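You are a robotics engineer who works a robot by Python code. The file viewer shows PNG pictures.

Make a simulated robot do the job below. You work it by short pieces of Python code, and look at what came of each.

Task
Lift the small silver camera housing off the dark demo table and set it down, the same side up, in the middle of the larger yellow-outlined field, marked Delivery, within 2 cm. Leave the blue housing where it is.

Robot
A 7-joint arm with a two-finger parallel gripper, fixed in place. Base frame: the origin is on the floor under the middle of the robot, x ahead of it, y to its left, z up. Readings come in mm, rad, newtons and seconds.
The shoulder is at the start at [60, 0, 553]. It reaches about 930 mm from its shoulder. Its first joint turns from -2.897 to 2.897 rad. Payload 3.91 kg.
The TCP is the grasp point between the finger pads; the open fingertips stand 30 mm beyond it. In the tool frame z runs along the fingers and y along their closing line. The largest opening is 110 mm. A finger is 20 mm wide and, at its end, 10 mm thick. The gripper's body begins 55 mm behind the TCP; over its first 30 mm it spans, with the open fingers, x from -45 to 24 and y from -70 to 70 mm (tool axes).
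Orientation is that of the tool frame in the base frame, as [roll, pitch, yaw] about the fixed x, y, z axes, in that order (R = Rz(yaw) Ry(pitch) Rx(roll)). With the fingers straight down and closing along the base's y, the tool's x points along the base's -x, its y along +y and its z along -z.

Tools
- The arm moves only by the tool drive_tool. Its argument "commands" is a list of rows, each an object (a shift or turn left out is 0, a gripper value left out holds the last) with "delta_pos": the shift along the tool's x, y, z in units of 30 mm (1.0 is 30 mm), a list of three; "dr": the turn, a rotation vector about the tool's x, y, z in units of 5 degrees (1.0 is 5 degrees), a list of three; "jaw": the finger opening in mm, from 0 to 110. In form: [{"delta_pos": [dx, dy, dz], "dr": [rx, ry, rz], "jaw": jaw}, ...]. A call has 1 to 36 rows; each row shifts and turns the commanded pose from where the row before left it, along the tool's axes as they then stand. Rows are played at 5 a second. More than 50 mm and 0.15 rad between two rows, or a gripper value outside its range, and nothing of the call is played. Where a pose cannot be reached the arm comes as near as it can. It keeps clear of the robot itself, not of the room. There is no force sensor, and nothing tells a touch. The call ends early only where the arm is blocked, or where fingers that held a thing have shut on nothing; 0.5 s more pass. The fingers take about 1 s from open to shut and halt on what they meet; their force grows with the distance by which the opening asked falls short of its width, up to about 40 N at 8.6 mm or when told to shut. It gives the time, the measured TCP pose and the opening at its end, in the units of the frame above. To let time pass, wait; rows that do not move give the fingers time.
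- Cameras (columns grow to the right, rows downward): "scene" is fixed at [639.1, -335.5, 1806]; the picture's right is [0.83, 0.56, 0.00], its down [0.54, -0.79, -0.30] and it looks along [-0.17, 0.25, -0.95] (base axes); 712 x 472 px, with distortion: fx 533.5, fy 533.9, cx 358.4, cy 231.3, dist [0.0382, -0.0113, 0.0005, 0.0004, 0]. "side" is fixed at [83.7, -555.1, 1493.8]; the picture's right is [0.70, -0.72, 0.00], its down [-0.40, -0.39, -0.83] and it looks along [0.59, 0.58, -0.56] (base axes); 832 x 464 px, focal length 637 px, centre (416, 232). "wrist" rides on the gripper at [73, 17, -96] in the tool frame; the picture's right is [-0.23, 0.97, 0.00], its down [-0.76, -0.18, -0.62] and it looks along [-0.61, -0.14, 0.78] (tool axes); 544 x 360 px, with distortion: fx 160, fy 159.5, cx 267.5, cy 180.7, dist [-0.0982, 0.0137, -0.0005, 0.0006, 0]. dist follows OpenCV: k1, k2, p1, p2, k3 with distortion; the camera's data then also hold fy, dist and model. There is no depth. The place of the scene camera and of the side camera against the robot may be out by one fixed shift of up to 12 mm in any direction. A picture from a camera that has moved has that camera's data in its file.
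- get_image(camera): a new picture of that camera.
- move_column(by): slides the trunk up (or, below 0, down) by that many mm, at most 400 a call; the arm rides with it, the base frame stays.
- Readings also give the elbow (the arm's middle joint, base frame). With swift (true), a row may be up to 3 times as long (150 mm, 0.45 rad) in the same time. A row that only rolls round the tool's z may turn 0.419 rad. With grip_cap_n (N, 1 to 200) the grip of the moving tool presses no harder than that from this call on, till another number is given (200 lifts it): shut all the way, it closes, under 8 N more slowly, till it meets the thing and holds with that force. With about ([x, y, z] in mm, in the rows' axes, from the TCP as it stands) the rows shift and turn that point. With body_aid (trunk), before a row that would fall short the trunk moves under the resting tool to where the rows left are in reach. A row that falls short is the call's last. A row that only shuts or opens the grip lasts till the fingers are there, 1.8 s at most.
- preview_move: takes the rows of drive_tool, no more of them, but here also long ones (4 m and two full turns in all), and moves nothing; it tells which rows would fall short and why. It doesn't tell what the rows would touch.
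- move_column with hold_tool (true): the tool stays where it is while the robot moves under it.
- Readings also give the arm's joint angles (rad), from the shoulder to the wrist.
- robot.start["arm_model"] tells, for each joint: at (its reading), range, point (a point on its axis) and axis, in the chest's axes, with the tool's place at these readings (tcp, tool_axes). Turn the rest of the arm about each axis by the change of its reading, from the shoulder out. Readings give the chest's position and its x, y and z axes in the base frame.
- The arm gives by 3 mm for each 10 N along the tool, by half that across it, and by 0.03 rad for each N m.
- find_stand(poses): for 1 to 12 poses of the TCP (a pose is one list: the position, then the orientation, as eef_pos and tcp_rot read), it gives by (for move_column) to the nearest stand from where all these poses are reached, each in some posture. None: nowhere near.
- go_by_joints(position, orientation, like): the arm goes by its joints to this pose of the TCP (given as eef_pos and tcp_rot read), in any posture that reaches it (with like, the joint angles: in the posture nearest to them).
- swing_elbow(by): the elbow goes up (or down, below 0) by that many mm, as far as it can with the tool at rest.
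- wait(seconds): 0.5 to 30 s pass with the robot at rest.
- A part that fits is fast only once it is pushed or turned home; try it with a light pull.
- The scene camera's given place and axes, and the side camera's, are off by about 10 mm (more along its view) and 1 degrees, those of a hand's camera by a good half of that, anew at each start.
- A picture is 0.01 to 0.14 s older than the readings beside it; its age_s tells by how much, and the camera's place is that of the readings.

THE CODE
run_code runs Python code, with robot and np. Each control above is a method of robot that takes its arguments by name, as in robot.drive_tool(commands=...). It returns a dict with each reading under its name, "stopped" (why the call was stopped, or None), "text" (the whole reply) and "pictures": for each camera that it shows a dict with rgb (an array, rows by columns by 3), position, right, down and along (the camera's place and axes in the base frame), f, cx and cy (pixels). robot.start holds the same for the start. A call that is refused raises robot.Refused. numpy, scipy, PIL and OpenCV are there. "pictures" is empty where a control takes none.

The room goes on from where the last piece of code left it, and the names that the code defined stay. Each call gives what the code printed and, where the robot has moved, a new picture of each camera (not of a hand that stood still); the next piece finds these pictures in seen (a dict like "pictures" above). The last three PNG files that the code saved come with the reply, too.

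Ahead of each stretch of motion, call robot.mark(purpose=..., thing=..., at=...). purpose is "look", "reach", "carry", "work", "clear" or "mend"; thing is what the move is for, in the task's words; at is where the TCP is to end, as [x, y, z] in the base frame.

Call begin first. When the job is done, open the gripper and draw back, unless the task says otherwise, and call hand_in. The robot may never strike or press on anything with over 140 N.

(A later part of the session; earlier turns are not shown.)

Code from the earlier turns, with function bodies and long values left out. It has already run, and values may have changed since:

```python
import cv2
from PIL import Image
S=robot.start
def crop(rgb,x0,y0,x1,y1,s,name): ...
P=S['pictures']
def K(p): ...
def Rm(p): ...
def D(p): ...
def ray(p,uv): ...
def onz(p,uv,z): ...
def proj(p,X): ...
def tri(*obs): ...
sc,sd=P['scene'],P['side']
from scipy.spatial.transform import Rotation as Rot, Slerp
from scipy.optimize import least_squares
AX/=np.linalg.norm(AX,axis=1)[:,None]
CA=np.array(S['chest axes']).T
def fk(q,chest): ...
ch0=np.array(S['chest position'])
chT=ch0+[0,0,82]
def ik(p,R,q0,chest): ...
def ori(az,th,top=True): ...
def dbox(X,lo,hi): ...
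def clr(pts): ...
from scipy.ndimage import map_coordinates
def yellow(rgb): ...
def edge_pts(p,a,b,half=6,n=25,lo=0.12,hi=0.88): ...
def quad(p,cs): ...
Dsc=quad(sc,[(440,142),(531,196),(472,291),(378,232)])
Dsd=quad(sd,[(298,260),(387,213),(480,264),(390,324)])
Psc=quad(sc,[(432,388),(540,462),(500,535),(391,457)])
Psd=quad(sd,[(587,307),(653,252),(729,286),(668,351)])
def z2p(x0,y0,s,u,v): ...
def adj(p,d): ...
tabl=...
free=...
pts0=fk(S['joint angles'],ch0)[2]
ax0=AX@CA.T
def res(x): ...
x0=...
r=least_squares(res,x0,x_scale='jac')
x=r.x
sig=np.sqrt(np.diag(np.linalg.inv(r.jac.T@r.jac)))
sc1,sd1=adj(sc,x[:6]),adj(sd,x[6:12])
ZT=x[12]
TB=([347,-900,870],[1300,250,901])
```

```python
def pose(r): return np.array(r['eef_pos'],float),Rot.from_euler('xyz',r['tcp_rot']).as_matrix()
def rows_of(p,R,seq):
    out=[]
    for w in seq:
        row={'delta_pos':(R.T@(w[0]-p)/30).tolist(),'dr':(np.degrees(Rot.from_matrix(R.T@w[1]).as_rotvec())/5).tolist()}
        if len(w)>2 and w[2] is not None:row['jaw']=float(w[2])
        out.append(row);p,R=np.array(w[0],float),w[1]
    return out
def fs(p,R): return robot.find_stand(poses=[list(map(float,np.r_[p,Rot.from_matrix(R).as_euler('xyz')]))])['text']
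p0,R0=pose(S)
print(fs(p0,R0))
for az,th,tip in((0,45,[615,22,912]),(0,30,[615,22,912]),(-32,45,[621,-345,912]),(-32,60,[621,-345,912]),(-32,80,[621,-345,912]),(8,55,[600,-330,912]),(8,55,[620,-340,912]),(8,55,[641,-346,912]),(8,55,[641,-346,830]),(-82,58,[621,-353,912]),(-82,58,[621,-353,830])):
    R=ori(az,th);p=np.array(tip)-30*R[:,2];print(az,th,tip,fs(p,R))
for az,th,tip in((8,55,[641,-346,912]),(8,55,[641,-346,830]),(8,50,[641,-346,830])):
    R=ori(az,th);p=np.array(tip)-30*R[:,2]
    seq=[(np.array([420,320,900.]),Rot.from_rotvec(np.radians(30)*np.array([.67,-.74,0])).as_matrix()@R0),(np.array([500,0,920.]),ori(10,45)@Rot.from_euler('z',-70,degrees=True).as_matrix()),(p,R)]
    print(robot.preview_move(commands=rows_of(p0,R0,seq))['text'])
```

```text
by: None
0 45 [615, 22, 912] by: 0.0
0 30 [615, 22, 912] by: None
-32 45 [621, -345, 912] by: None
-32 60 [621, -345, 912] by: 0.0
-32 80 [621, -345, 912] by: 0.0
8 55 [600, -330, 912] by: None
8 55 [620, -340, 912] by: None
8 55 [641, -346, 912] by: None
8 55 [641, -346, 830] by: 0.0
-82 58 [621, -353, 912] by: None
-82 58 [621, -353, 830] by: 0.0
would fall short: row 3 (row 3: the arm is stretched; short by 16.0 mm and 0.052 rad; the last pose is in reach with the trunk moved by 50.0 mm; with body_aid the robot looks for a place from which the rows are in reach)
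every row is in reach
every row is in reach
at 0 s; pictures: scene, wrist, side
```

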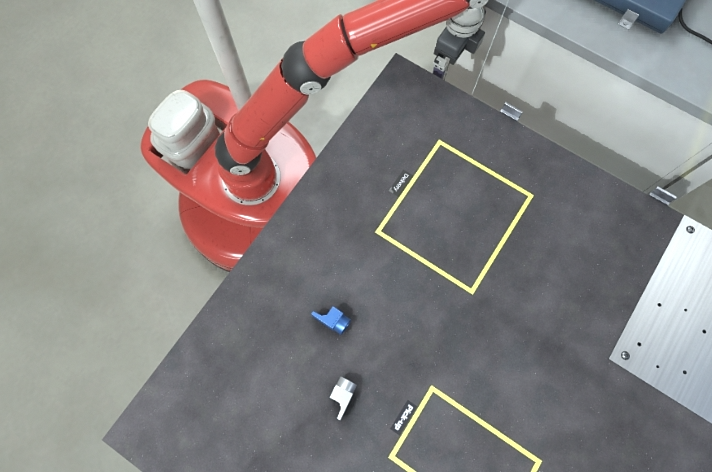

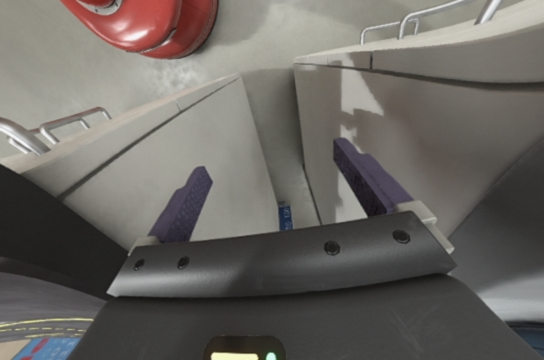

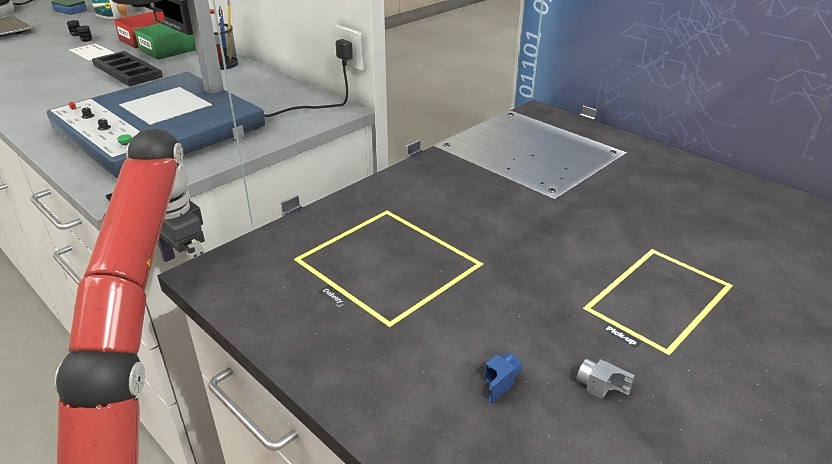

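```python
from scipy.interpolate import PchipInterpolator
import itertools
def boxpts(lo,hi,n=4): return np.array(list(itertools.product(*[np.linspace(a,b,n) for a,b in zip(lo,hi)])))
TOOL=np.r_[boxpts([-10,-68,-55],[10,68,30]),boxpts([-50,-75,-135],[28,75,-55]),boxpts([45,-15,-125],[100,50,-70])]
OBS={'table':TB,'glass':([517,240,900],[1300,255,1700]),'bench':([345,445,0],[1000,1500,905]),'scope':([380,540,900],[800,900,1400]),'blue':([505,-275,900],[580,-232,931]),'silver':([603,-378,900],[641,-318,931])}
def check(seq,q,chest):
    worst={}
    for i,w in enumerate(seq):
        q,e=ik(w[0],w[1],q,chest);pts=fk(q,chest)[2];s=np.linspace(0,1,30)[:,None]
        arm=np.r_[pts[1]+(pts[3]-pts[1])*s,pts[3]+(pts[5]-pts[3])*s,pts[5]+(pts[6]-pts[5])*s];T=TOOL@w[1].T+w[0]
        print(i,w[0],np.round(q,2).tolist(),round(e,1),{k:(round(dbox(T,*b).min()),round(dbox(arm,*b).min()-45)) for k,b in OBS.items() if min(dbox(T,*b).min(),dbox(arm,*b).min()-45)<110})
def resample(ps,Rs,n,wr=300):
    d=[0]+[np.hypot(np.linalg.norm(ps[i+1]-ps[i]),wr*Rot.from_matrix(Rs[i].T@Rs[i+1]).magnitude()) for i in range(len(ps)-1)]
    s=np.cumsum(d)+np.arange(len(d))*1e-9;s/=s[-1]
    k=max(1,min(4,n//3));v=np.minimum(1,np.minimum(np.arange(1,n+1),np.arange(n,0,-1))/(k+.5));u=np.clip(np.cumsum(v)/v.sum(),0,1)
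    sl=Slerp(s,Rot.from_matrix(np.array(Rs)));ps=np.array(ps)
    return [(np.array([np.interp(t,s,ps[:,j]) for j in range(3)]),sl(t).as_matrix()) for t in u]
Rg=ori(8,54);ppre=np.array([600,-352,975])-30*Rg[:,2]
qpre,e=ik(ppre,Rg,[.76,.48,0,.9,.78,1.16,2.14],chT);print(qpre.round(2).tolist(),e)
qs=np.array([S['joint angles'],[-0.71,0.25,0.03,0.92,0.0,1.55,0.85],[-0.35,0.13,0,1.08,0.12,1.28,1.2],[0.3,0.22,0,1.03,0.42,1.22,1.75],qpre])
def plan_reach(p,R):
    sp=PchipInterpolator([0,.2,.45,.75,1],qs);ts=np.linspace(0,1,200);F=[fk(sp(t),chT) for t in ts]
    dp=p-F[0][0];dR=Rot.from_matrix(R@F[0][1].T).as_rotvec()
    return resample([f[0]+dp*(1-t) for f,t in zip(F,ts)],[Rot.from_rotvec(dR*(1-t)).as_matrix()@Rot.from_matrix(f[1]).as_matrix() for f,t in zip(F,ts)],34)
seq=plan_reach(p0+[0,0,82],R0);check(seq,np.array(S['joint angles']),chT)
rows=rows_of(p0+[0,0,82],R0,seq)
print(max(np.linalg.norm(r['delta_pos'])*30 for r in rows),max(np.radians(np.linalg.norm(r['dr'])*5) for r in rows))
print(robot.preview_move(commands=rows)['text'])
```

```text
[0.82, 0.5, 0.0, 0.68, 0.74, 1.37, 2.26] 2.8647499962922033e-13
0 [432.9 350.4 915.6] [-0.75, 0.47, 0.0, 0.71, -0.0, 1.94, 0.76] 0.0 {'table': (33, 80), 'glass': (40, 82), 'bench': (26, 130)}
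1 [434.2 351.3 922.9] [-0.75, 0.44, 0.0, 0.74, -0.0, 1.89, 0.76] 0.0 {'table': (35, 90), 'glass': (41, 82), 'bench': (24, 138)}
2 [436.3 352.  934.2] [-0.75, 0.39, 0.0, 0.78, -0.0, 1.8, 0.77] 0.0 {'table': (38, 103), 'glass': (42, 82), 'bench': (23, 150)}
3 [439.2 351.7 949.6] [-0.75, 0.33, 0.0, 0.83, 0.0, 1.7, 0.79] 0.0 {'table': (41, 119), 'glass': (43, 82), 'bench': (34, 166)}
4 [443.5 349.3 966. ] [-0.73, 0.27, 0.0, 0.9, 0.01, 1.58, 0.84] 0.0 {'table': (46, 134), 'glass': (45, 81), 'bench': (55, 182)}
5 [454.8 338.1 976.2] [-0.7, 0.22, 0.0, 0.96, 0.02, 1.48, 0.89] 0.0 {'table': (42, 142), 'glass': (43, 71), 'bench': (74, 197)}
6 [470.4 319.  981.6] [-0.65, 0.2, 0.0, 0.99, 0.03, 1.43, 0.94] 0.0 {'table': (32, 144), 'glass': (28, 55), 'bench': (93, 212)}
7 [486.  297.7 985.4] [-0.59, 0.18, 0.0, 1.02, 0.05, 1.38, 0.99] 0.0 {'table': (25, 144), 'glass': (18, 42)}
8 [500.8 275.2 988.4] [-0.53, 0.16, 0.0, 1.04, 0.06, 1.35, 1.04] 0.0 {'table': (26, 144), 'glass': (0, 32)}
9 [514.7 251.8 991. ] [-0.47, 0.15, 0.0, 1.06, 0.08, 1.32, 1.1] 0.0 {'table': (27, 143), 'glass': (0, 29)}
10 [527.8 228.  993.3] [-0.42, 0.14, 0.0, 1.07, 0.09, 1.3, 1.15] 0.0 {'table': (28, 142), 'glass': (0, 35)}
11 [540.  204.1 995.4] [-0.36, 0.13, 0.0, 1.08, 0.11, 1.28, 1.2] 0.0 {'table': (29, 140), 'glass': (0, 47)}
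12 [551.8 180.  997. ] [-0.3, 0.14, 0.0, 1.08, 0.14, 1.27, 1.25] 0.0 {'table': (30, 138), 'glass': (9, 63)}
13 [562.9 155.3 997.8] [-0.24, 0.14, 0.0, 1.08, 0.16, 1.26, 1.3] 0.0 {'table': (30, 135), 'glass': (8, 83)}
14 [573.3 130.  998.1] [-0.18, 0.14, 0.0, 1.07, 0.19, 1.25, 1.35] 0.0 {'table': (30, 133), 'glass': (24, 105)}
15 [582.8 104.1 998. ] [-0.12, 0.15, 0.0, 1.07, 0.21, 1.24, 1.4] 0.0 {'table': (30, 130), 'glass': (51, 128)}
16 [591.1  77.7 997.6] [-0.06, 0.16, 0.0, 1.07, 0.24, 1.24, 1.45] 0.0 {'table': (29, 127), 'glass': (80, 153)}
17 [598.3  50.8 997. ] [0.0, 0.17, 0.0, 1.06, 0.27, 1.23, 1.5] 0.0 {'table': (28, 124), 'glass': (110, 178)}
18 [604.3  23.5 996.2] [0.06, 0.18, 0.0, 1.06, 0.3, 1.23, 1.55] 0.0 {'table': (28, 122)}
19 [609.   -4.  995.2] [0.12, 0.19, 0.0, 1.05, 0.33, 1.22, 1.6] 0.0 {'table': (28, 119)}
20 [612.4 -31.8 994.1] [0.18, 0.2, 0.0, 1.05, 0.36, 1.22, 1.65] 0.0 {'table': (28, 116)}
21 [614.6 -59.7 992.9] [0.24, 0.21, 0.0, 1.04, 0.39, 1.22, 1.7] 0.0 {'table': (29, 114)}
22 [615.4 -87.5 991.7] [0.3, 0.22, 0.0, 1.03, 0.42, 1.22, 1.75] 0.0 {'table': (30, 112)}
23 [ 615.3 -115.4  990.8] [0.35, 0.24, 0.0, 1.02, 0.45, 1.22, 1.8] 0.0 {'table': (31, 110), 'blue': (99, 135)}
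24 [ 614.8 -143.6  990.6] [0.41, 0.25, 0.0, 1.0, 0.48, 1.23, 1.85] 0.0 {'table': (34, 107), 'blue': (84, 121)}
25 [ 613.5 -172.3  990.9] [0.47, 0.28, 0.0, 0.97, 0.51, 1.24, 1.91] 0.0 {'table': (37, 104), 'blue': (68, 111), 'silver': (107, 169)}
26 [ 611.4 -201.3  991.6] [0.52, 0.31, 0.0, 0.93, 0.55, 1.25, 1.96] 0.0 {'table': (41, 100), 'blue': (58, 106), 'silver': (85, 155)}
27 [ 608.  -230.6  992.4] [0.58, 0.34, 0.0, 0.89, 0.58, 1.27, 2.02] 0.0 {'table': (46, 96), 'blue': (50, 104), 'silver': (61, 145)}
28 [ 603.3 -260.2  993.1] [0.64, 0.37, 0.0, 0.85, 0.62, 1.29, 2.07] 0.0 {'table': (51, 92), 'blue': (44, 103), 'silver': (50, 139)}
29 [ 596.9 -289.9  993.5] [0.69, 0.41, 0.0, 0.8, 0.66, 1.31, 2.13] 0.0 {'table': (56, 87), 'blue': (31, 106), 'silver': (40, 139)}
30 [ 589.7 -316.2  993.5] [0.75, 0.45, 0.0, 0.75, 0.69, 1.33, 2.18] 0.0 {'table': (60, 84), 'blue': (33, 112), 'silver': (38, 142)}
31 [ 583.3 -335.9  993.2] [0.78, 0.47, 0.0, 0.71, 0.72, 1.35, 2.22] 0.0 {'table': (63, 81), 'blue': (34, 120), 'silver': (36, 146)}
32 [ 578.5 -348.9  992.9] [0.81, 0.49, 0.0, 0.69, 0.73, 1.36, 2.25] 0.0 {'table': (65, 80), 'blue': (36, 126), 'silver': (37, 149)}
33 [ 576.  -355.4  992.6] [0.82, 0.5, 0.0, 0.68, 0.74, 1.37, 2.26] 0.0 {'table': (66, 79), 'blue': (38, 129), 'silver': (36, 150)}
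30.370358803570234 0.1283403667828951
every row is in reach
at 0 s; pictures: scene, wrist, side
```

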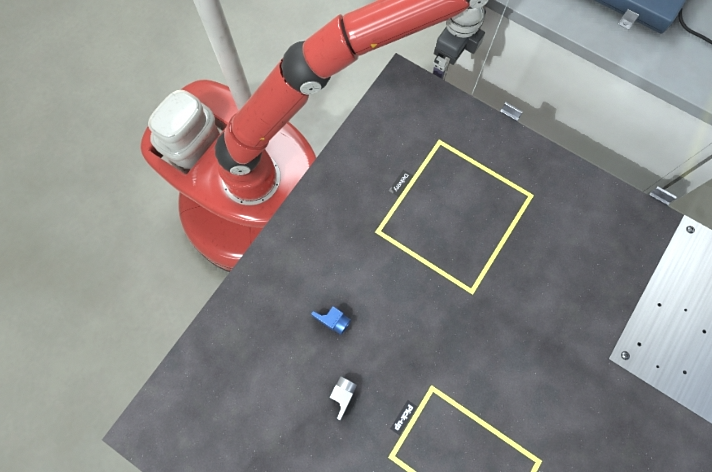

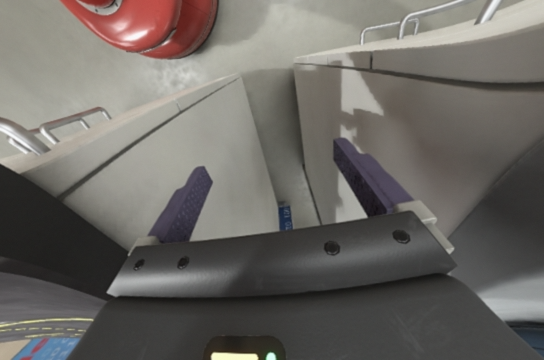

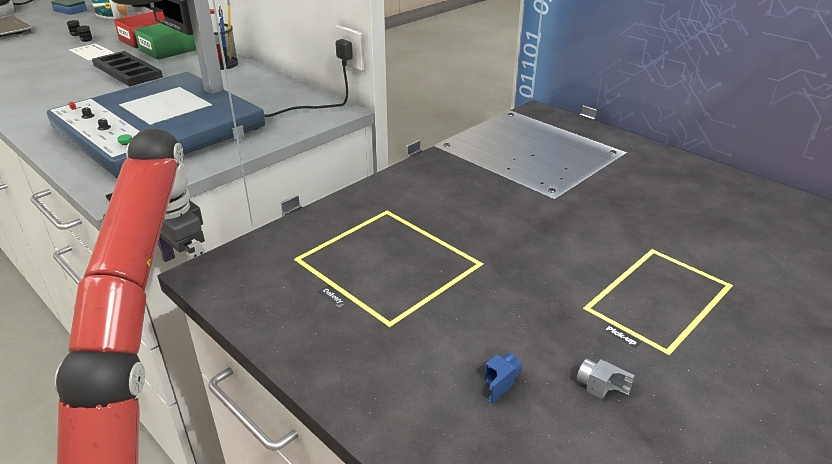

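```python
from scipy.interpolate import CubicSpline
def O(az,th,roll): return ori(az,th)@Rot.from_euler('z',roll,degrees=True).as_matrix()
def plan(p,R,W,n,ts=None):
    W=np.array(W,float)
    if ts is None:
        ts=np.r_[0,np.cumsum(np.linalg.norm(np.diff(W[:,:3],axis=0),axis=1)**.8)];ts/=ts[-1]
    sp=PchipInterpolator(ts,W);T=np.linspace(0,1,300);V=sp(T)
    dp=p-V[0,:3];dR=Rot.from_matrix(R@O(*V[0,3:]).T).as_rotvec()
    return resample([v[:3]+dp*(1-t) for v,t in zip(V,T)],[Rot.from_rotvec(dR*(1-t)).as_matrix()@O(*v[3:]) for v,t in zip(V,T)],n)
W1=[[432,350,912,43,0,-137],[416,328,985,42,20,-131],[418,225,1012,36,30,-112],[470,20,1015,24,42,-72],[540,-200,1008,14,50,-30],[*ppre,8,54,0]]
seq=plan(p0+[0,0,82],R0,W1,34);check(seq,np.array(S['joint angles']),chT)
rows=rows_of(p0+[0,0,82],R0,seq)
def lim(rows): return max(np.linalg.norm(r['delta_pos'])*30 for r in rows),max(np.radians(np.linalg.norm(r['dr'])*5) for r in rows)
print(lim(rows));print(robot.preview_move(commands=rows)['text'])
```

```text
0 [430.9 349.7 917.4] [-0.75, 0.47, 0.0, 0.7, -0.0, 1.95, 0.76] 0.0 {'table': (32, 81), 'glass': (42, 83), 'bench': (27, 131)}
1 [428.3 348.9 927.8] [-0.76, 0.43, 0.0, 0.72, -0.0, 1.92, 0.77] 0.0 {'table': (32, 92), 'glass': (45, 85), 'bench': (27, 143)}
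2 [424.4 346.5 943.4] [-0.76, 0.39, 0.0, 0.75, -0.0, 1.86, 0.79] 0.0 {'table': (32, 108), 'glass': (51, 87), 'bench': (31, 160)}
3 [419.7 340.6 963.3] [-0.76, 0.32, 0.0, 0.81, -0.0, 1.78, 0.82] 0.0 {'table': (35, 129), 'glass': (61, 92), 'bench': (50, 182)}
4 [416.3 329.8 982.9] [-0.75, 0.24, 0.0, 0.87, -0.01, 1.7, 0.86] 0.0 {'table': (41, 150), 'glass': (72, 96), 'bench': (76, 206)}
5 [416.3 310.6 995.2] [-0.72, 0.16, 0.0, 0.95, -0.0, 1.62, 0.92] 0.0 {'table': (44, 166), 'glass': (74, 97), 'bench': (101, 228)}
6 [ 416.7  286.5 1003. ] [-0.67, 0.1, 0.0, 1.02, 0.01, 1.58, 0.98] 0.0 {'table': (48, 178), 'glass': (71, 100)}
7 [ 417.2  261.4 1008.3] [-0.62, 0.04, 0.0, 1.08, 0.02, 1.54, 1.03] 0.0 {'table': (51, 182), 'glass': (62, 105)}
8 [ 417.8  236.2 1011.4] [-0.57, -0.01, -0.01, 1.15, 0.04, 1.5, 1.08] 0.0 {'table': (52, 183), 'glass': (49, 113)}
9 [ 419.   211.4 1012.5] [-0.51, -0.07, -0.0, 1.21, 0.06, 1.46, 1.13] 0.0 {'table': (51, 182), 'glass': (47, 124)}
10 [ 422.3  186.9 1013.1] [-0.43, -0.11, -0.0, 1.26, 0.08, 1.43, 1.17] 0.0 {'table': (50, 181), 'glass': (38, 136)}
11 [ 427.3  162.6 1013.7] [-0.36, -0.14, -0.0, 1.3, 0.12, 1.39, 1.21] 0.0 {'table': (49, 179), 'glass': (45, 149)}
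12 [ 433.6  138.4 1014.1] [-0.28, -0.16, -0.0, 1.33, 0.15, 1.37, 1.24] 0.0 {'table': (49, 178), 'glass': (59, 162)}
13 [ 440.7  114.2 1014.5] [-0.19, -0.17, -0.0, 1.35, 0.19, 1.35, 1.26] 0.0 {'table': (48, 176), 'glass': (83, 177)}
14 [ 448.3   89.9 1014.7] [-0.11, -0.18, -0.0, 1.36, 0.24, 1.33, 1.29] 0.0 {'table': (48, 174)}
15 [ 456.2   65.4 1014.9] [-0.03, -0.18, -0.0, 1.37, 0.28, 1.31, 1.31] 0.0 {'table': (47, 173)}
16 [ 464.    40.7 1015. ] [0.06, -0.17, -0.0, 1.37, 0.33, 1.3, 1.34] 0.0 {'table': (47, 171)}
17 [ 471.3   15.6 1015. ] [0.14, -0.16, -0.0, 1.37, 0.37, 1.29, 1.36] 0.0 {'table': (46, 169)}
18 [ 478.9   -9.8 1014.9] [0.22, -0.14, -0.0, 1.36, 0.42, 1.29, 1.39] 0.0 {'table': (47, 167)}
19 [ 487.1  -35.3 1014.5] [0.29, -0.12, -0.0, 1.35, 0.46, 1.28, 1.42] 0.0 {'table': (47, 165)}
20 [ 495.6  -60.9 1013.8] [0.35, -0.09, -0.0, 1.33, 0.5, 1.28, 1.46] 0.0 {'table': (47, 163)}
21 [ 504.3  -86.6 1013. ] [0.41, -0.06, -0.0, 1.31, 0.54, 1.28, 1.5] 0.0 {'table': (48, 160)}
22 [ 513.1 -112.5 1012.1] [0.47, -0.02, -0.01, 1.28, 0.57, 1.28, 1.55] 0.0 {'table': (49, 158)}
23 [ 521.7 -138.5 1011. ] [0.53, 0.02, 0.01, 1.24, 0.6, 1.28, 1.6] 0.0 {'table': (51, 155), 'blue': (102, 154)}
24 [ 529.9 -164.5 1009.8] [0.57, 0.07, 0.0, 1.2, 0.62, 1.28, 1.66] 0.0 {'table': (52, 152), 'blue': (81, 142)}
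25 [ 537.5 -190.7 1008.5] [0.61, 0.11, 0.0, 1.15, 0.65, 1.29, 1.73] 0.0 {'table': (54, 149), 'blue': (65, 134)}
26 [ 544.5 -217.  1007.1] [0.65, 0.16, 0.0, 1.1, 0.67, 1.29, 1.8] 0.0 {'table': (56, 141), 'blue': (53, 128), 'silver': (87, 195)}
27 [ 551.1 -243.3 1005.1] [0.69, 0.22, 0.0, 1.04, 0.69, 1.3, 1.87] 0.0 {'table': (58, 132), 'blue': (42, 123), 'silver': (70, 183)}
28 [ 557.6 -269.7 1002.7] [0.73, 0.27, 0.0, 0.98, 0.71, 1.31, 1.95] 0.0 {'table': (60, 123), 'blue': (39, 119), 'silver': (61, 172)}
29 [ 563.7 -296.2  999.9] [0.76, 0.33, 0.0, 0.9, 0.72, 1.32, 2.04] 0.0 {'table': (62, 111), 'blue': (32, 118), 'silver': (49, 164)}
30 [ 568.8 -319.8  997.1] [0.78, 0.39, 0.0, 0.83, 0.73, 1.33, 2.12] 0.0 {'table': (64, 100), 'blue': (34, 120), 'silver': (44, 159)}
31 [ 572.5 -337.6  994.9] [0.8, 0.44, 0.0, 0.76, 0.74, 1.35, 2.19] 0.0 {'table': (65, 90), 'blue': (35, 124), 'silver': (40, 154)}
32 [ 574.8 -349.4  993.4] [0.82, 0.48, 0.0, 0.7, 0.74, 1.36, 2.23] 0.0 {'table': (66, 83), 'blue': (36, 127), 'silver': (38, 152)}
33 [ 576.  -355.4  992.6] [0.82, 0.5, 0.0, 0.68, 0.74, 1.37, 2.26] 0.0 {'table': (66, 79), 'blue': (38, 129), 'silver': (36, 150)}
(np.float64(27.371474121650955), np.float64(0.11330832626364182))
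every row is in reach
at 0 s; pictures: scene, wrist, side
```

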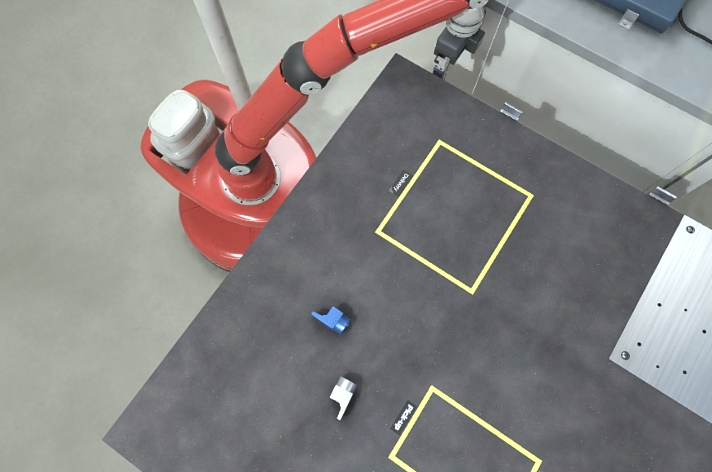

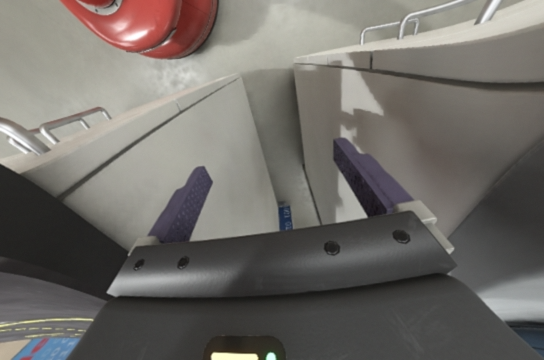

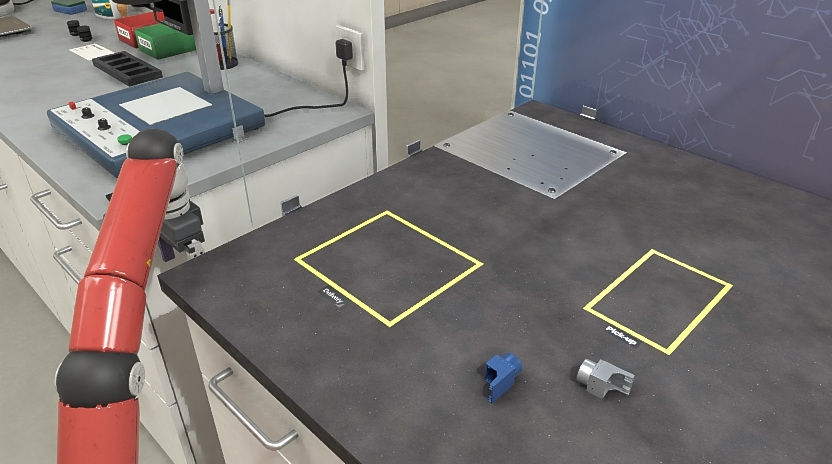

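```python
robot.mark(purpose='reach',thing='small silver camera housing',at=[432,350,912])
r1=robot.move_column(by=82);print(r1['text'])
LOG=[(S,P)]
```

```text
time_s: 1.6
eef_pos: [431.7, 349.0, 910.8]
tcp_rot: [-3.139, -0.002, 3.14]
finger_gap: 109.9
joint angles: [-0.733, 0.468, 0.044, 0.71, -0.019, 1.962, 0.764]
elbow: [210.3, 136.7, 953.3]
trunk travel left (down, up): [-190.0, 0.0]
chest position: [1.3, 1.5, 634.3]
chest axes: [[1.0, 0.0, -0.0018], [0.0, 1.0, -0.0031], [0.0018, 0.0031, 1.0]]
at 2 s; pictures: scene, wrist, side
```

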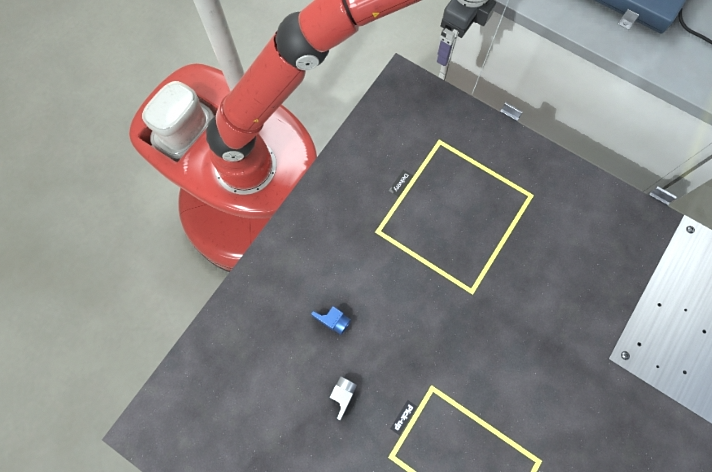

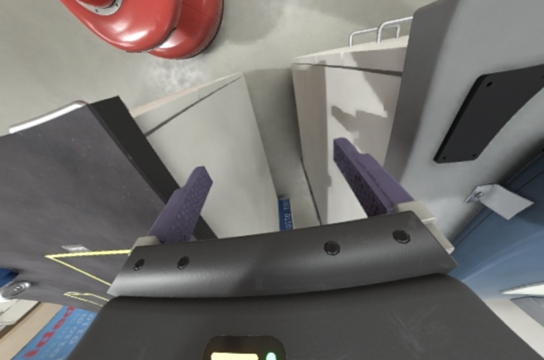

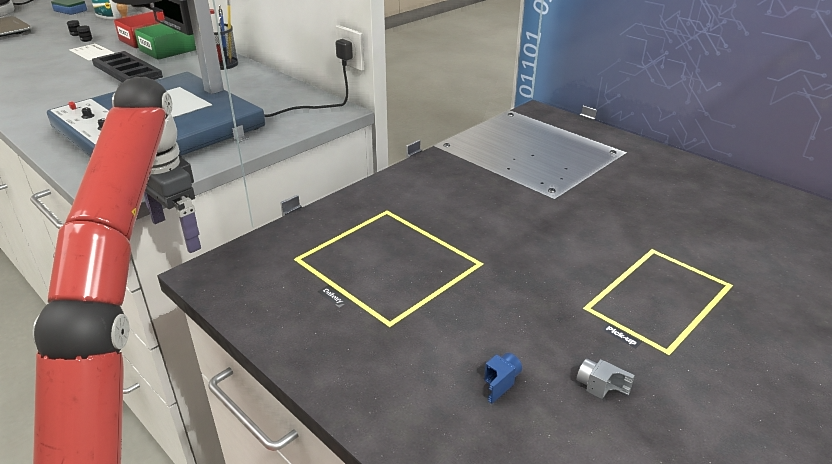

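```python
LOG.append((r1,seen));w=seen['wrist']
print(proj(w,[[351.5,243,901],[520.3,126.9,901]]),onz(w,(87,103),901),onz(w,(411,13),901))
chT=np.array(r1['chest position']);p1,R1=pose(r1)
def sim_minnorm(seq,q,chest):
    q=np.array(q,float)
    for i,(p,R) in enumerate([s[:2] for s in seq]):
        for it in range(6):
            a,b,pts=fk(q,chest);e=np.r_[(p-a)/1000,Rot.from_matrix(R@b.T).as_rotvec()]
            J=np.zeros((6,7))
            for j in range(7):
                d=np.zeros(7);d[j]=1e-5;a2,b2,_=fk(q+d,chest);J[:,j]=np.r_[(a2-a)/1000,Rot.from_matrix(b2@b.T).as_rotvec()]/1e-5
            q+=np.linalg.pinv(J)@e*.7
        if i%3==0:print(i,p,np.round(q,2).tolist(),pts[3],clr(pts))
seq=plan(p1,R1,W1,34);sim_minnorm(seq,r1['joint angles'],chT)
```

```text
[[ 92.4 108.5]
 [134.  247.3]] [347.3 242.1 901. ] [352.1 444.3 901. ]
0 [430.4 348.9 916.1] [-0.74, 0.46, 0.04, 0.72, -0.02, 1.94, 0.77] [207.2 135.2 953.5] [149, 126]
3 [419.2 339.9 962. ] [-0.74, 0.31, 0.04, 0.82, -0.02, 1.78, 0.82] [170.7 102.3 979.4] [192, 174]
6 [ 416.3  285.9 1001.9] [-0.69, 0.09, -0.02, 1.03, 0.01, 1.57, 0.98] [ 117.2   45.7 1003.7] [243, 223]
9 [ 418.6  210.9 1011.5] [-0.61, -0.07, -0.09, 1.22, 0.04, 1.46, 1.14] [  71.8    3.5 1010.7] [278, 245]
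12 [ 433.3  137.9 1013.3] [-0.52, -0.17, -0.19, 1.33, 0.09, 1.36, 1.28] [  42.4  -18.7 1010. ] [298, 249]
15 [ 455.9   65.1 1014.2] [-0.43, -0.19, -0.3, 1.37, 0.17, 1.29, 1.39] [  33.   -25.3 1009. ] [303, 243]
18 [ 478.7  -10.1 1014.3] [-0.35, -0.17, -0.44, 1.37, 0.28, 1.25, 1.48] [  39.7  -24.9 1009.5] [299, 234]
21 [ 504.1  -86.9 1012.6] [-0.26, -0.07, -0.61, 1.31, 0.46, 1.25, 1.55] [  68.9  -20.3 1010.2] [280, 220]
24 [ 529.7 -164.7 1009.4] [-0.11, 0.09, -0.76, 1.21, 0.72, 1.32, 1.62] [ 122.1  -19.7 1005.2] [239, 198]
27 [ 551.1 -243.4 1004.9] [0.12, 0.28, -0.83, 1.05, 0.98, 1.42, 1.76] [183.1 -43.  987.7] [183, 164]
30 [ 568.8 -319.9  997.1] [0.37, 0.47, -0.83, 0.83, 1.19, 1.5, 2.0] [228.9 -95.7 957.2] [131, 121]
33 [ 576.  -355.4  992.6] [0.5, 0.57, -0.8, 0.68, 1.28, 1.53, 2.15] [ 242.8 -131.1  936.6] [110, 100]
at 2 s; pictures: none, as the robot has not moved
```

```python
seq=[(a,b,90 if i>=3 else None) for i,(a,b) in enumerate(plan(p1,R1,W1,32))]
rows=rows_of(p1,R1,seq);print(lim(rows));t=robot.preview_move(commands=rows)['text'];print(t)
if t.startswith('every'):
    robot.mark(purpose='reach',thing='small silver camera housing',at=ppre.tolist())
    r2=robot.drive_tool(commands=rows);print(r2['text'])
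```

```text
(np.float64(29.281600740750964), np.float64(0.12190164434086405))
every row is in reach
time_s: 9.2
eef_pos: [576.7, -354.3, 994.7]
tcp_rot: [-3.134, -0.946, 0.136]
finger_gap: 90.0
joint angles: [0.511, 0.557, -0.771, 0.681, 1.258, 1.522, 2.161]
elbow: [239.0, -129.2, 937.1]
joints allow a turn about the tool's z of: [0.873, -5.236]
trunk travel left (down, up): [-190.0, 0.0]
chest position: [0.8, 0.6, 634.1]
chest axes: [[1.0, 0.0, -0.0019], [0.0, 1.0, 0.0009], [0.0019, -0.0009, 1.0]]
at 9 s; pictures: scene, wrist, side
```

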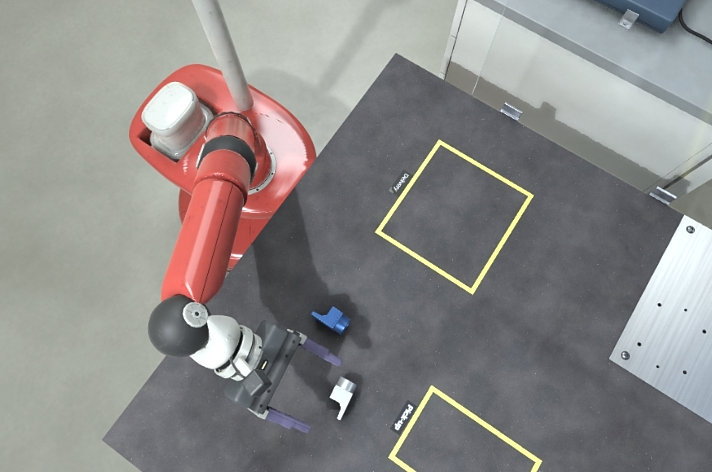

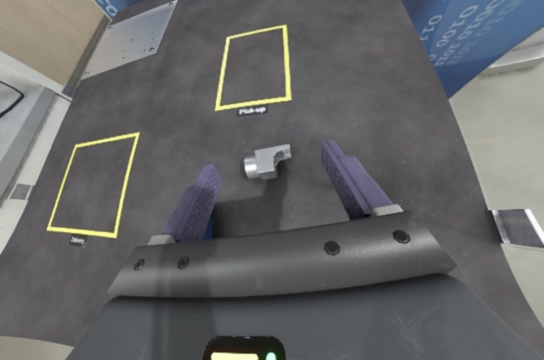

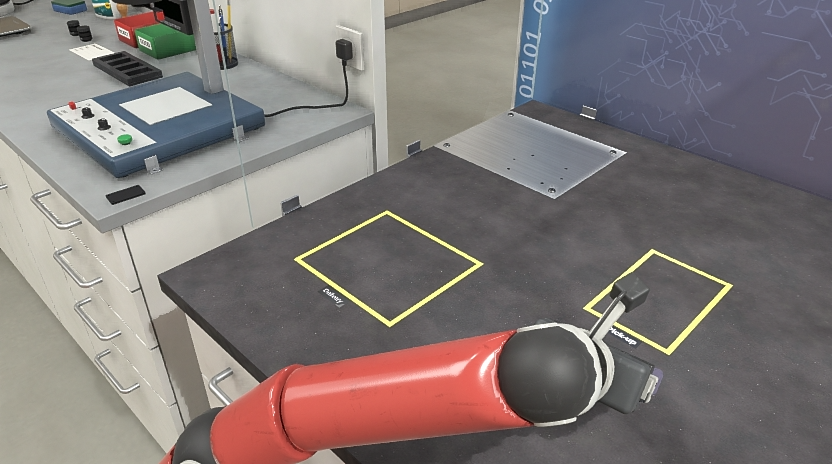

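```python
LOG.append((r2,seen));V2=seen;p2,R2=pose(r2)
crop(V2['wrist']['rgb'],185,125,375,215,7,'a.png')
crop(V2['scene']['rgb'],255,320,375,445,8,'b.png')
crop(LOG[1][1]['side']['rgb'],135,180,215,260,10,'c.png')
def tips(gap): return np.array([[sx*10,sy*(gap/2+t),30] for sy in(-1,1) for sx,t in((1,0),(1,10),(-1,0),(-1,10))])
T=tips(90)@R2.T+p2
print((proj(V2['wrist'],T)-[185,125]+.5)*7);print((proj(sc1,T)-[255,320]+.5)*8)
print((proj(sd1,tips(110)@R1.T+p1)-[135,180]+.5)*10)
print((proj(V2['wrist'],x[32:].reshape(-1,3)[2:])-[185,125]+.5)*7)
```

```text
[[215.6 241.5]
 [147.4 257. ]
 [274.4 359.7]
 [210.2 372.6]
 [911.5  93.3]
 [994.6  76.8]
 [920.  233.3]
 [996.6 218.8]]
[[712.9 351.7]
 [736.5 301.2]
 [658.8 329.2]
 [682.1 279.8]
 [492.6 824.5]
 [467.2 879.1]
 [441.5 790.9]
 [416.4 844.2]]
[[514.  719.3]
 [545.2 744.8]
 [625.3 668.5]
 [656.8 693.4]
 [191.6 456.6]
 [164.1 434.2]
 [300.  411.5]
 [272.2 389.6]]
[[542.5 327.3]
 [520.8 173.3]
 [657.  307.6]
 [757.2 127.2]]
at 9 s; pictures: a.png, b.png, c.png
```

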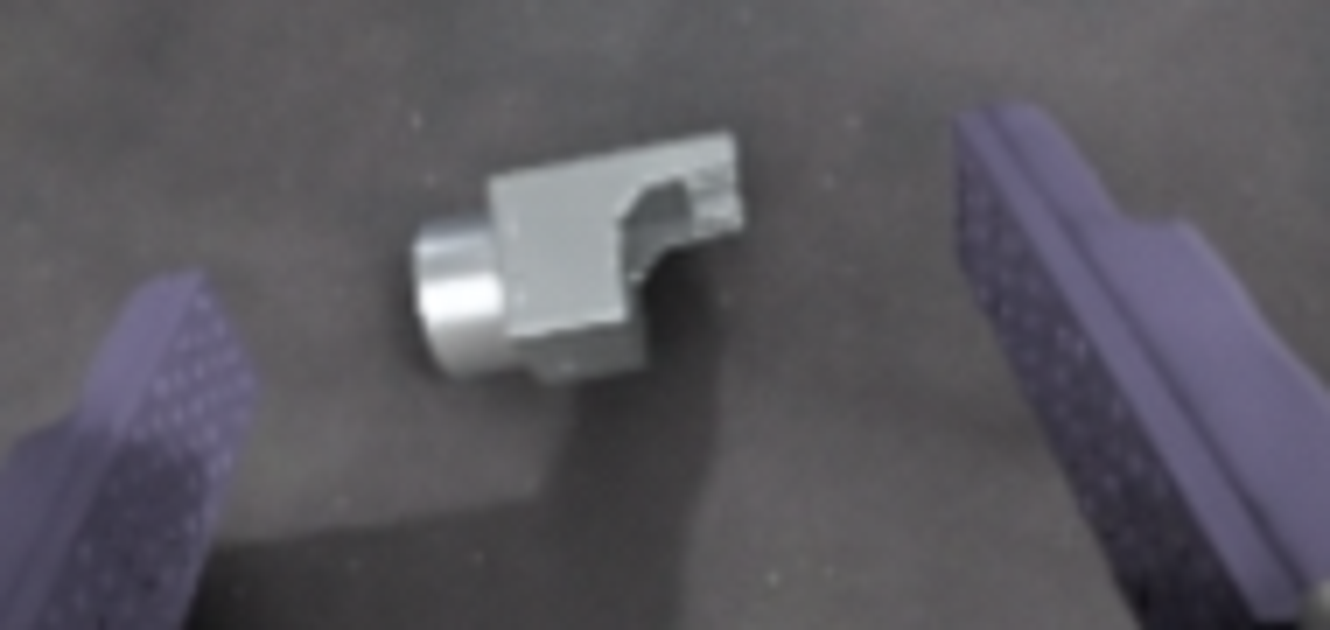

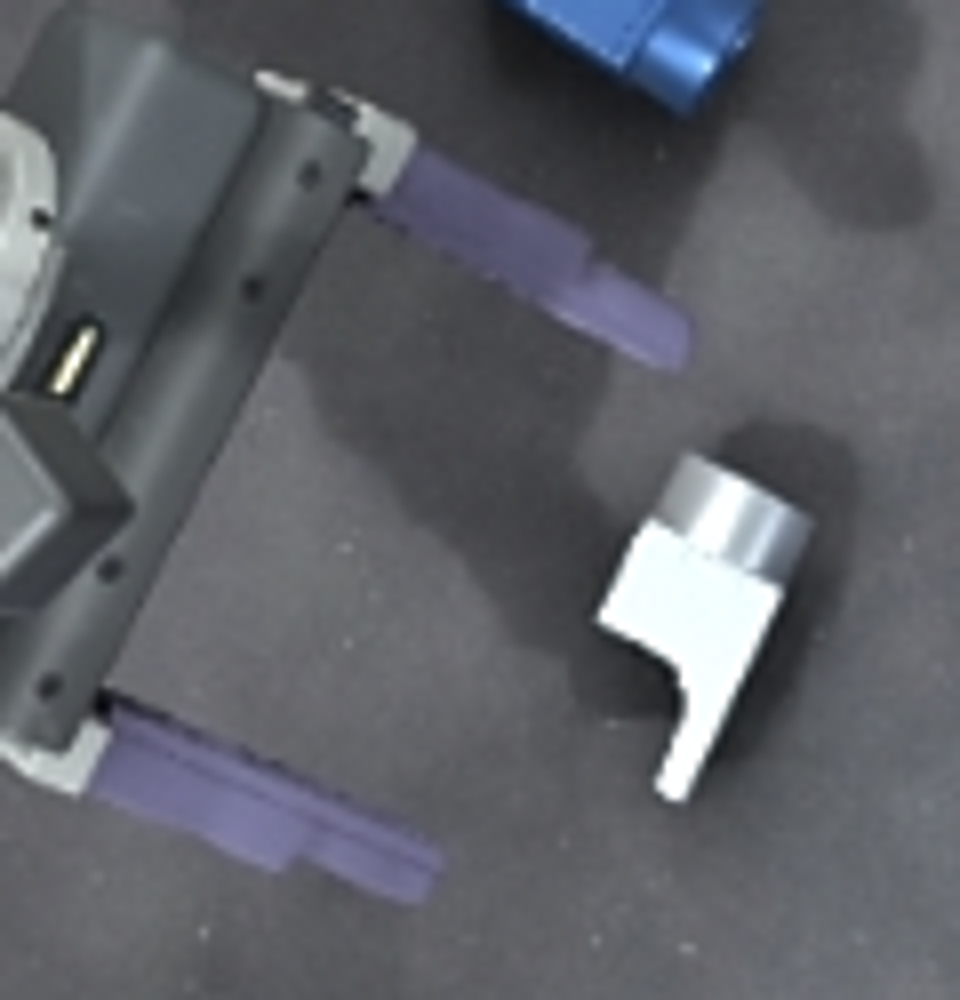

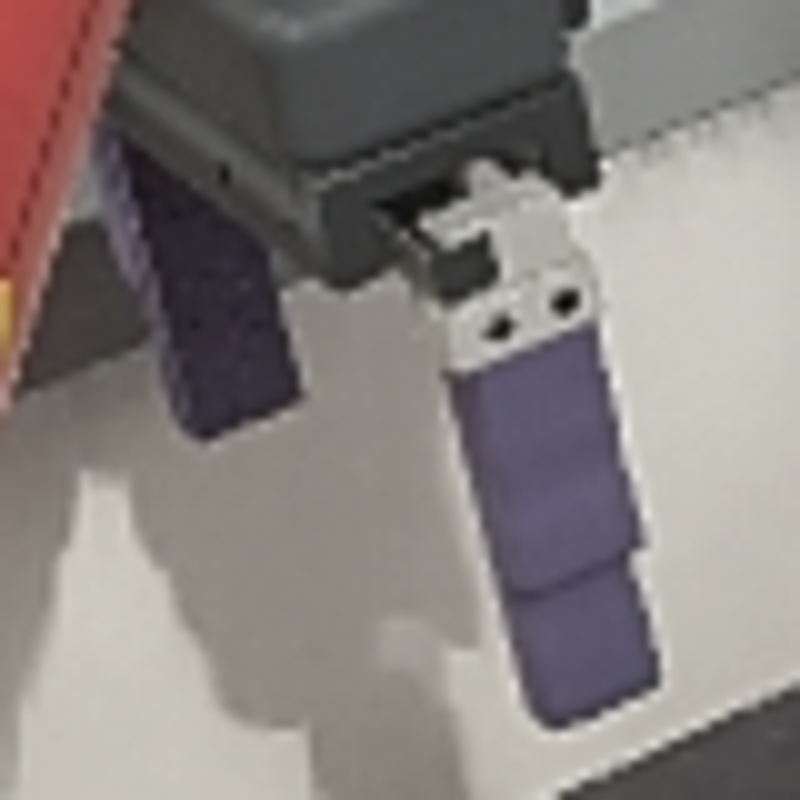

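```python
w2=V2['wrist']
Dw=quad(w2,[(48,229),(76,145),(138,133),(115,235)]);Pw=quad(w2,[(217,108),(227,38),(285,27),(289,98)]);print(Dw,Pw)
crop(w2['rgb'],115,195,465,305,4,'a.png')
im=cv2.resize(w2['rgb'][10:260,30:310],None,fx=4,fy=4,interpolation=cv2.INTER_CUBIC)
for c in Dw+Pw: cv2.drawMarker(im,tuple(int(v) for v in (c-[30,10]+.5)*4),(255,0,0),cv2.MARKER_CROSS,10,1)
Image.fromarray(im).save('b.png')
crop(V2['side']['rgb'],560,260,700,440,6,'c.png')
print(fk(r2['joint angles'],np.array(r2['chest position']))[0],p2, R2.T@(w2['position']-p2))
```

```text
[array([ 47.8, 227.8]), array([ 75. , 145.8]), array([136.2, 133.8]), array([113.6, 234.8])] [array([216.6, 107.8]), array([227.7,  37.3]), array([284.3,  25.3]), array([288.3,  97.7])]
[ 574.9 -354.5  995. ] [ 576.7 -354.3  994.7] [ 72.2  18.3 -96. ]
at 9 s; pictures: a.png, b.png, c.png
```

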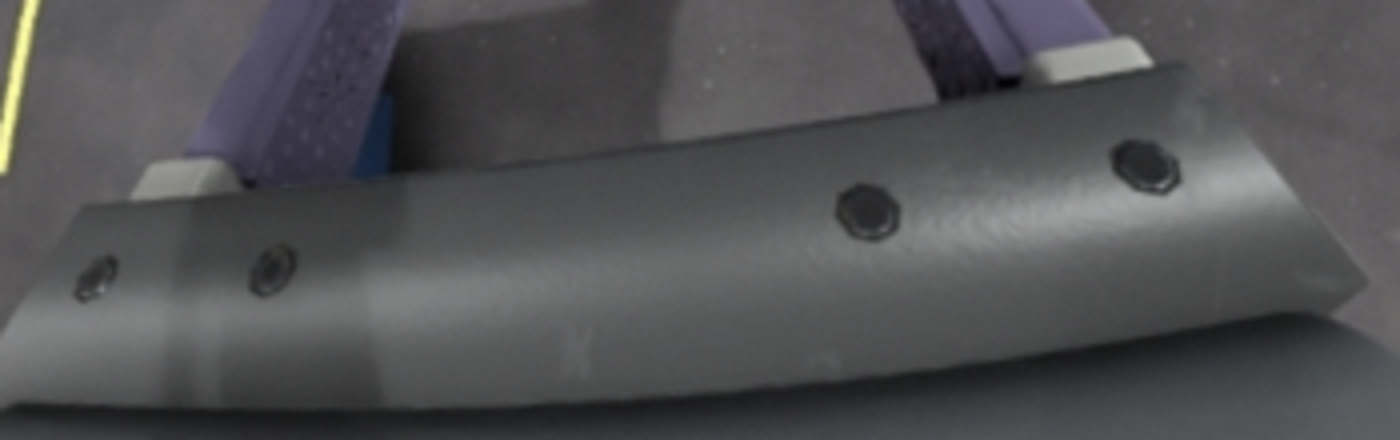

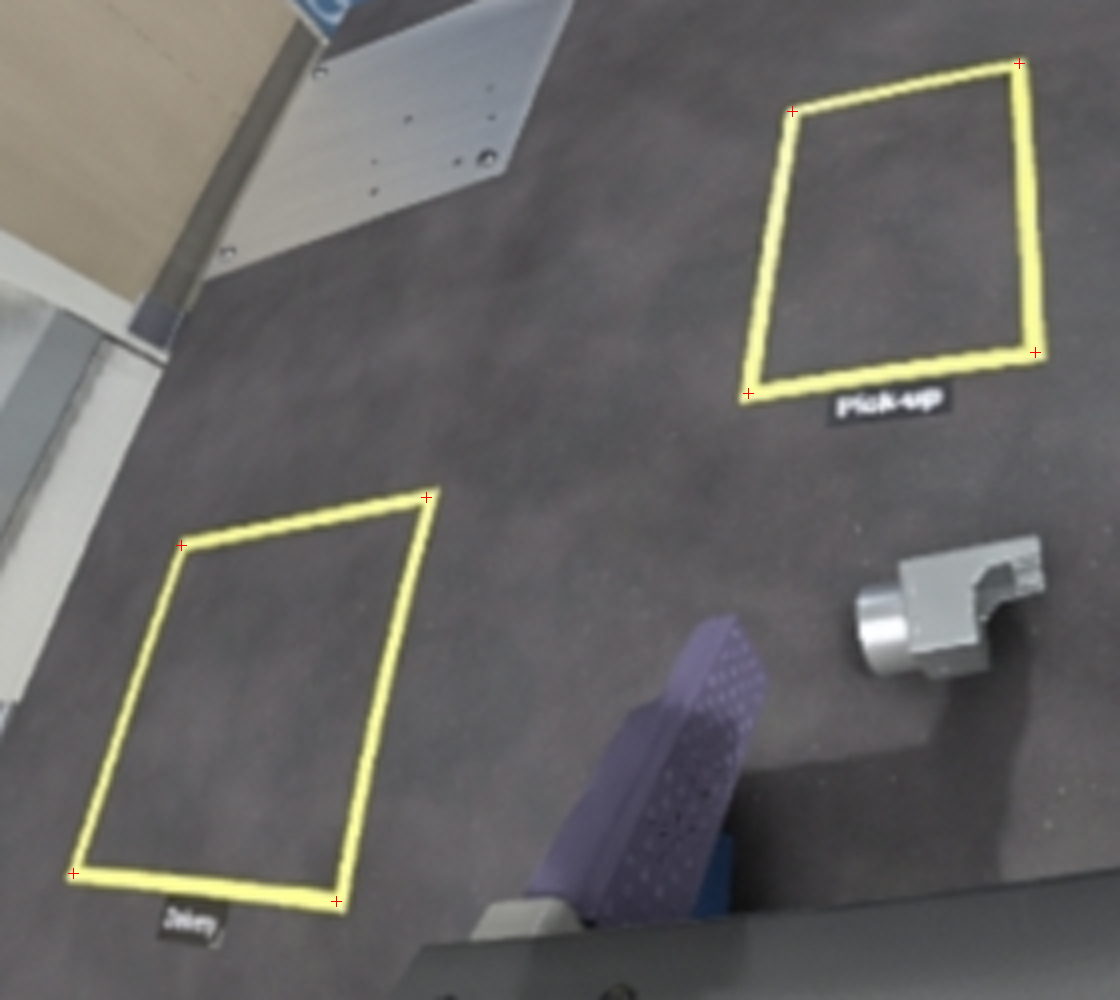

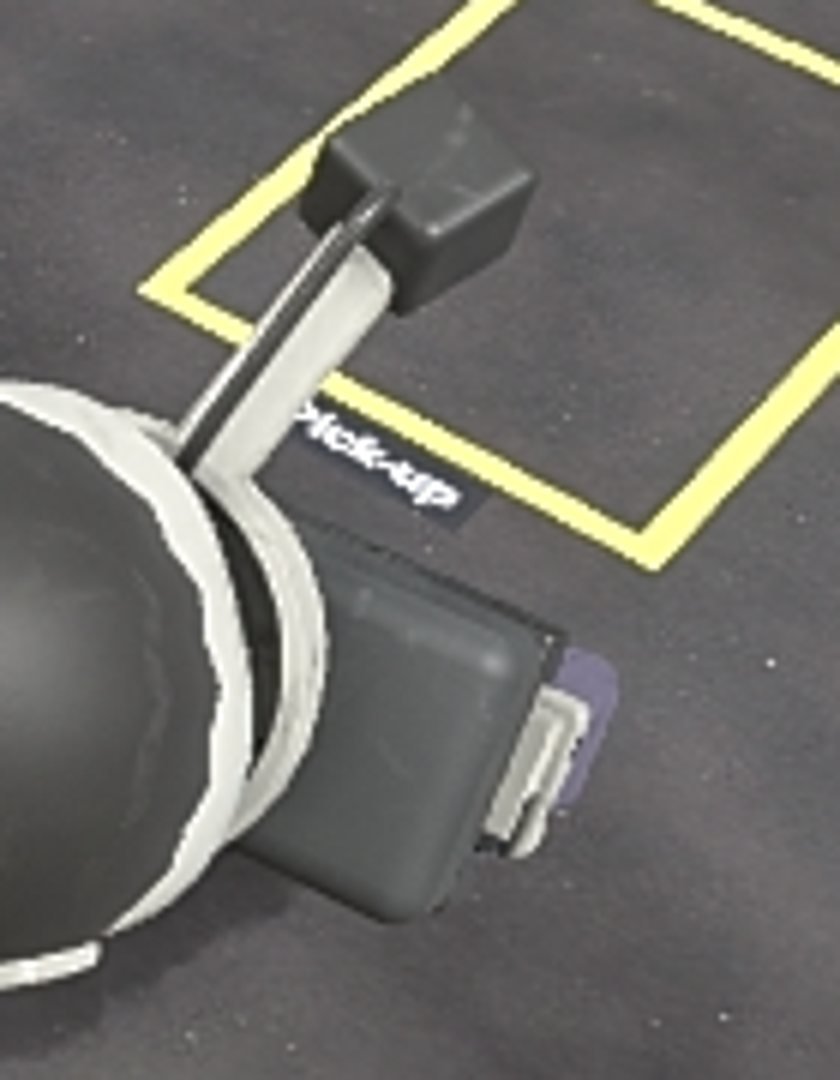

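```python
def und(p,uv): return cv2.undistortPointsIter(np.array(uv,float).reshape(-1,1,2),K(p),D(p),None,None,(3,200,1e-10))[:,0]
def red(p,n): 
    n=np.atleast_2d(n);return cv2.projectPoints(np.c_[n,np.ones(len(n))],np.zeros(3),np.zeros(3),K(p),D(p))[0][:,0]
def quad2(p,cs):
    L=[]
    for i in range(4):
        e=und(p,edge_pts(p,cs[i],cs[(i+1)%4]));m=e.mean(0);v=np.linalg.svd(e-m)[2][1];L.append(np.r_[v,-v@m])
    return [red(p,(lambda x:x[:2]/x[2])(np.cross(L[i-1],L[i])))[0] for i in range(4)]
Dw=quad2(w2,Dw);Pw=quad2(w2,Pw)
CT=R2.T@(w2['position']-p2);CR=R2.T@Rm(w2)
PAR={'sc':(np.zeros(6),[10]*3+[.015]*3),'sd':(np.zeros(6),[10]*3+[.015]*3),'w':(np.zeros(6),[6]*3+[.01]*3),
 't1':(np.zeros(6),[1.5]*3+[.004]*3),'t2':(np.zeros(6),[.3]*3+[.003]*3),'z':([901],[50]),'cap':([50,52,43],[3,5,3]),
 'fin':([30,10,0],[1.5,.4,.6]),'scr':([24,-62,28,50],[3,10,10,10]),'h':([604.7,-336.7,.14,29,21,43,29,14,14],[50,50,1,5,5,5,5,5,3]),
 'pts':(np.r_[x[16:26],925,-256,925,-377,734,-377,351,243],[100]*18)}
POSE={'t1':(p1,R1),'t2':(p2,R2)}
def unpack(v):
    o={};k=0
    for n,(a,s) in PAR.items():o[n]=v[k:k+len(a)];k+=len(a)
    return o
def tp(o,n):
    p,R=POSE[n];return p+o[n][:3],Rot.from_rotvec(o[n][3:]).as_matrix()@R
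def wcam(o,p,R):
    q=dict(w2);q['position']=p+R@(CT+o['w'][:3]);q['right'],q['down'],q['along']=(R@Rot.from_rotvec(o['w'][3:]).as_matrix()@CR).T;return q
def hpt(h,z,u,v,w): return np.array([h[0]+u*np.cos(h[2])+v*np.sin(h[2]),h[1]+u*np.sin(h[2])-v*np.cos(h[2]),z+w])
EXTRA=[]
def res2(v):
    o=unpack(v);r={'prior':np.concatenate([(o[n]-np.array(a))/np.array(s) for n,(a,s) in PAR.items()])}
    a=adj(sc,o['sc']);b=adj(sd,o['sd']);z=o['z'][0];pa,Ra=tp(o,'t1');pb,Rb=tp(o,'t2');wa=wcam(o,pa,Ra);wb=wcam(o,pb,Rb)
    def add(n,c,X,uv,s): r[n]=((proj(c,np.array(X))-np.array(uv))/s).ravel()
    X=np.c_[o['pts'].reshape(-1,2),np.full(9,z)]
    add('sc',a,X[[0,1,2,3,4,8]],Dsc+[Psc[0],(395.5,53.5)],.4);add('sd',b,X,Dsd+Psd+[(158,274.5)],.4);add('w',wb,X[:8],Dw+Pw,.4);add('w1',wa,X[8],(87,103),1.5)
    e,s,w=o['cap']
    add('cap',a,[pts0[3]-e*ax0[3],pts0[1]-s*ax0[1]],[z2p(210,35,7,708,377),z2p(210,35,7,211,952)],1.5);add('cap2',b,[pts0[3]-e*ax0[3],pts0[5]-w*ax0[5]],[z2p(45,335,7,658,305),z2p(120,120,7,420,232)],1.5)
    L,hw,g=o['fin'];F=lambda sx,sy,gap:np.array([sx*hw,sy*(gap/2+g),L])
    add('fw',wb,[pb+Rb@F(sx,sy,90) for sy in(-1,1) for sx in(1,-1)],[z2p(185,125,7,*u) for u in((204,265),(262,385),(954,117),(960,265))],.7)
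    add('fs',a,[pb+Rb@F(1,sy,90) for sy in(-1,1)],[z2p(255,320,8,*u) for u in((680,375),(449,854))],.5)
    add('fd',b,[pa+Ra@F(sx,1,110) for sx in(1,-1)],[z2p(135,180,10,*u) for u in((198,443),(305,400))],.6)
    sx,sz,y1,y2=o['scr'];SC=[pb+Rb@[sx,y,sz] for y in(-y2,-y1,y1,y2)]
    add('sw',wb,SC,[z2p(115,195,4,*u) for u in((96,278),(273,269),(868,211),(1146,166))],.5);add('ss',a,SC,[z2p(255,320,8,*u) for u in((311,174),(252,289),(108,570),(49,686))],.4)
    h=o['h'];W,Lb,Lt,H,Lr,rr=h[3:];HP=lambda *u:hpt(h,z,*u);top=[HP(0,0,H),HP(W,0,H),HP(0,Lb,H),HP(W,Lt,H)];bot=[HP(0,0,0),HP(0,Lb,0)]
    add('hs',a,top+[HP(W/2-rr,-Lr,H/2),HP(W/2+rr,-Lr,H/2)],[z2p(255,320,8,*u) for u in((648,519),(783,589),(597,622),(685,803),(686,452),(815,519))],.6)
    add('hd',b,top+bot,[z2p(470,335,7,*u) for u in((845,277),(914,170),(955,330),(1153,283),(818,388),(927,447))],.6)
    add('hw',wb,top+bot,[z2p(185,125,7,*u) for u in((511,337),(489,178),(627,318),(733,130),(543,384),(646,368))],.6)
    for f in EXTRA:f(o,a,b,z,X,add)
    return r
def solve():
    global o,sc2,sd2
    v0=np.concatenate([np.array(a,float) for a,s in PAR.values()])
    rr=least_squares(lambda v:np.concatenate(list(res2(v).values())),v0,x_scale='jac');o=unpack(rr.x);sg=unpack(np.sqrt(np.diag(np.linalg.inv(rr.jac.T@rr.jac))))
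    for n in o:print(n,np.round(o[n],3).tolist(),sg[n][:3])
    print({k:round(float(np.sqrt((v**2).mean())),2) for k,v in res2(rr.x).items()});sc2=adj(sc,o['sc']);sd2=adj(sd,o['sd'])
solve()
```

```text
sc [2.937, 9.423, -11.36, -0.004, -0.009, -0.008] [3.5 3.3 3.2]
sd [4.049, 3.416, -4.791, -0.003, -0.002, 0.006] [2.9 2.  2.6]
w [-1.854, -2.042, 7.843, 0.003, 0.005, -0.006] [0.7 0.3 1.4]
t1 [-0.561, -0.082, 1.036, -0.001, 0.001, 0.003] [1.1 1.4 1. ]
t2 [-0.003, -0.064, -0.044, 0.001, 0.0, -0.002] [0.3 0.3 0.3]
z [899.602] [1.3]
cap [49.441, 54.158, 40.072] [1.8 3.5 2. ]
fin [28.932, 9.918, 0.523] [1.2 0.2 0.3]
scr [22.731, -64.295, 25.132, 45.859] [0.8 1.4 0.2]
h [606.693, -329.407, 0.136, 29.97, 20.243, 42.811, 28.769, 14.799, 14.296] [1.1 0.5 0. ]
pts [519.933, 132.1, 710.436, 132.574, 710.619, -76.147, 520.275, -76.337, 736.877, -247.195, 928.194, -246.732, 928.352, -367.987, 737.164, -368.272, 350.672, 245.908] [1.1 1.3 1.3]
{'prior': 0.4, 'sc': 0.16, 'sd': 0.19, 'w': 0.23, 'w1': 0.74, 'cap': 0.63, 'cap2': 0.48, 'fw': 0.57, 'fs': 0.3, 'fd': 0.43, 'sw': 0.26, 'ss': 0.38, 'hs': 0.33, 'hd': 0.45, 'hw': 0.47}
at 9 s; pictures: none, as the robot has not moved
```

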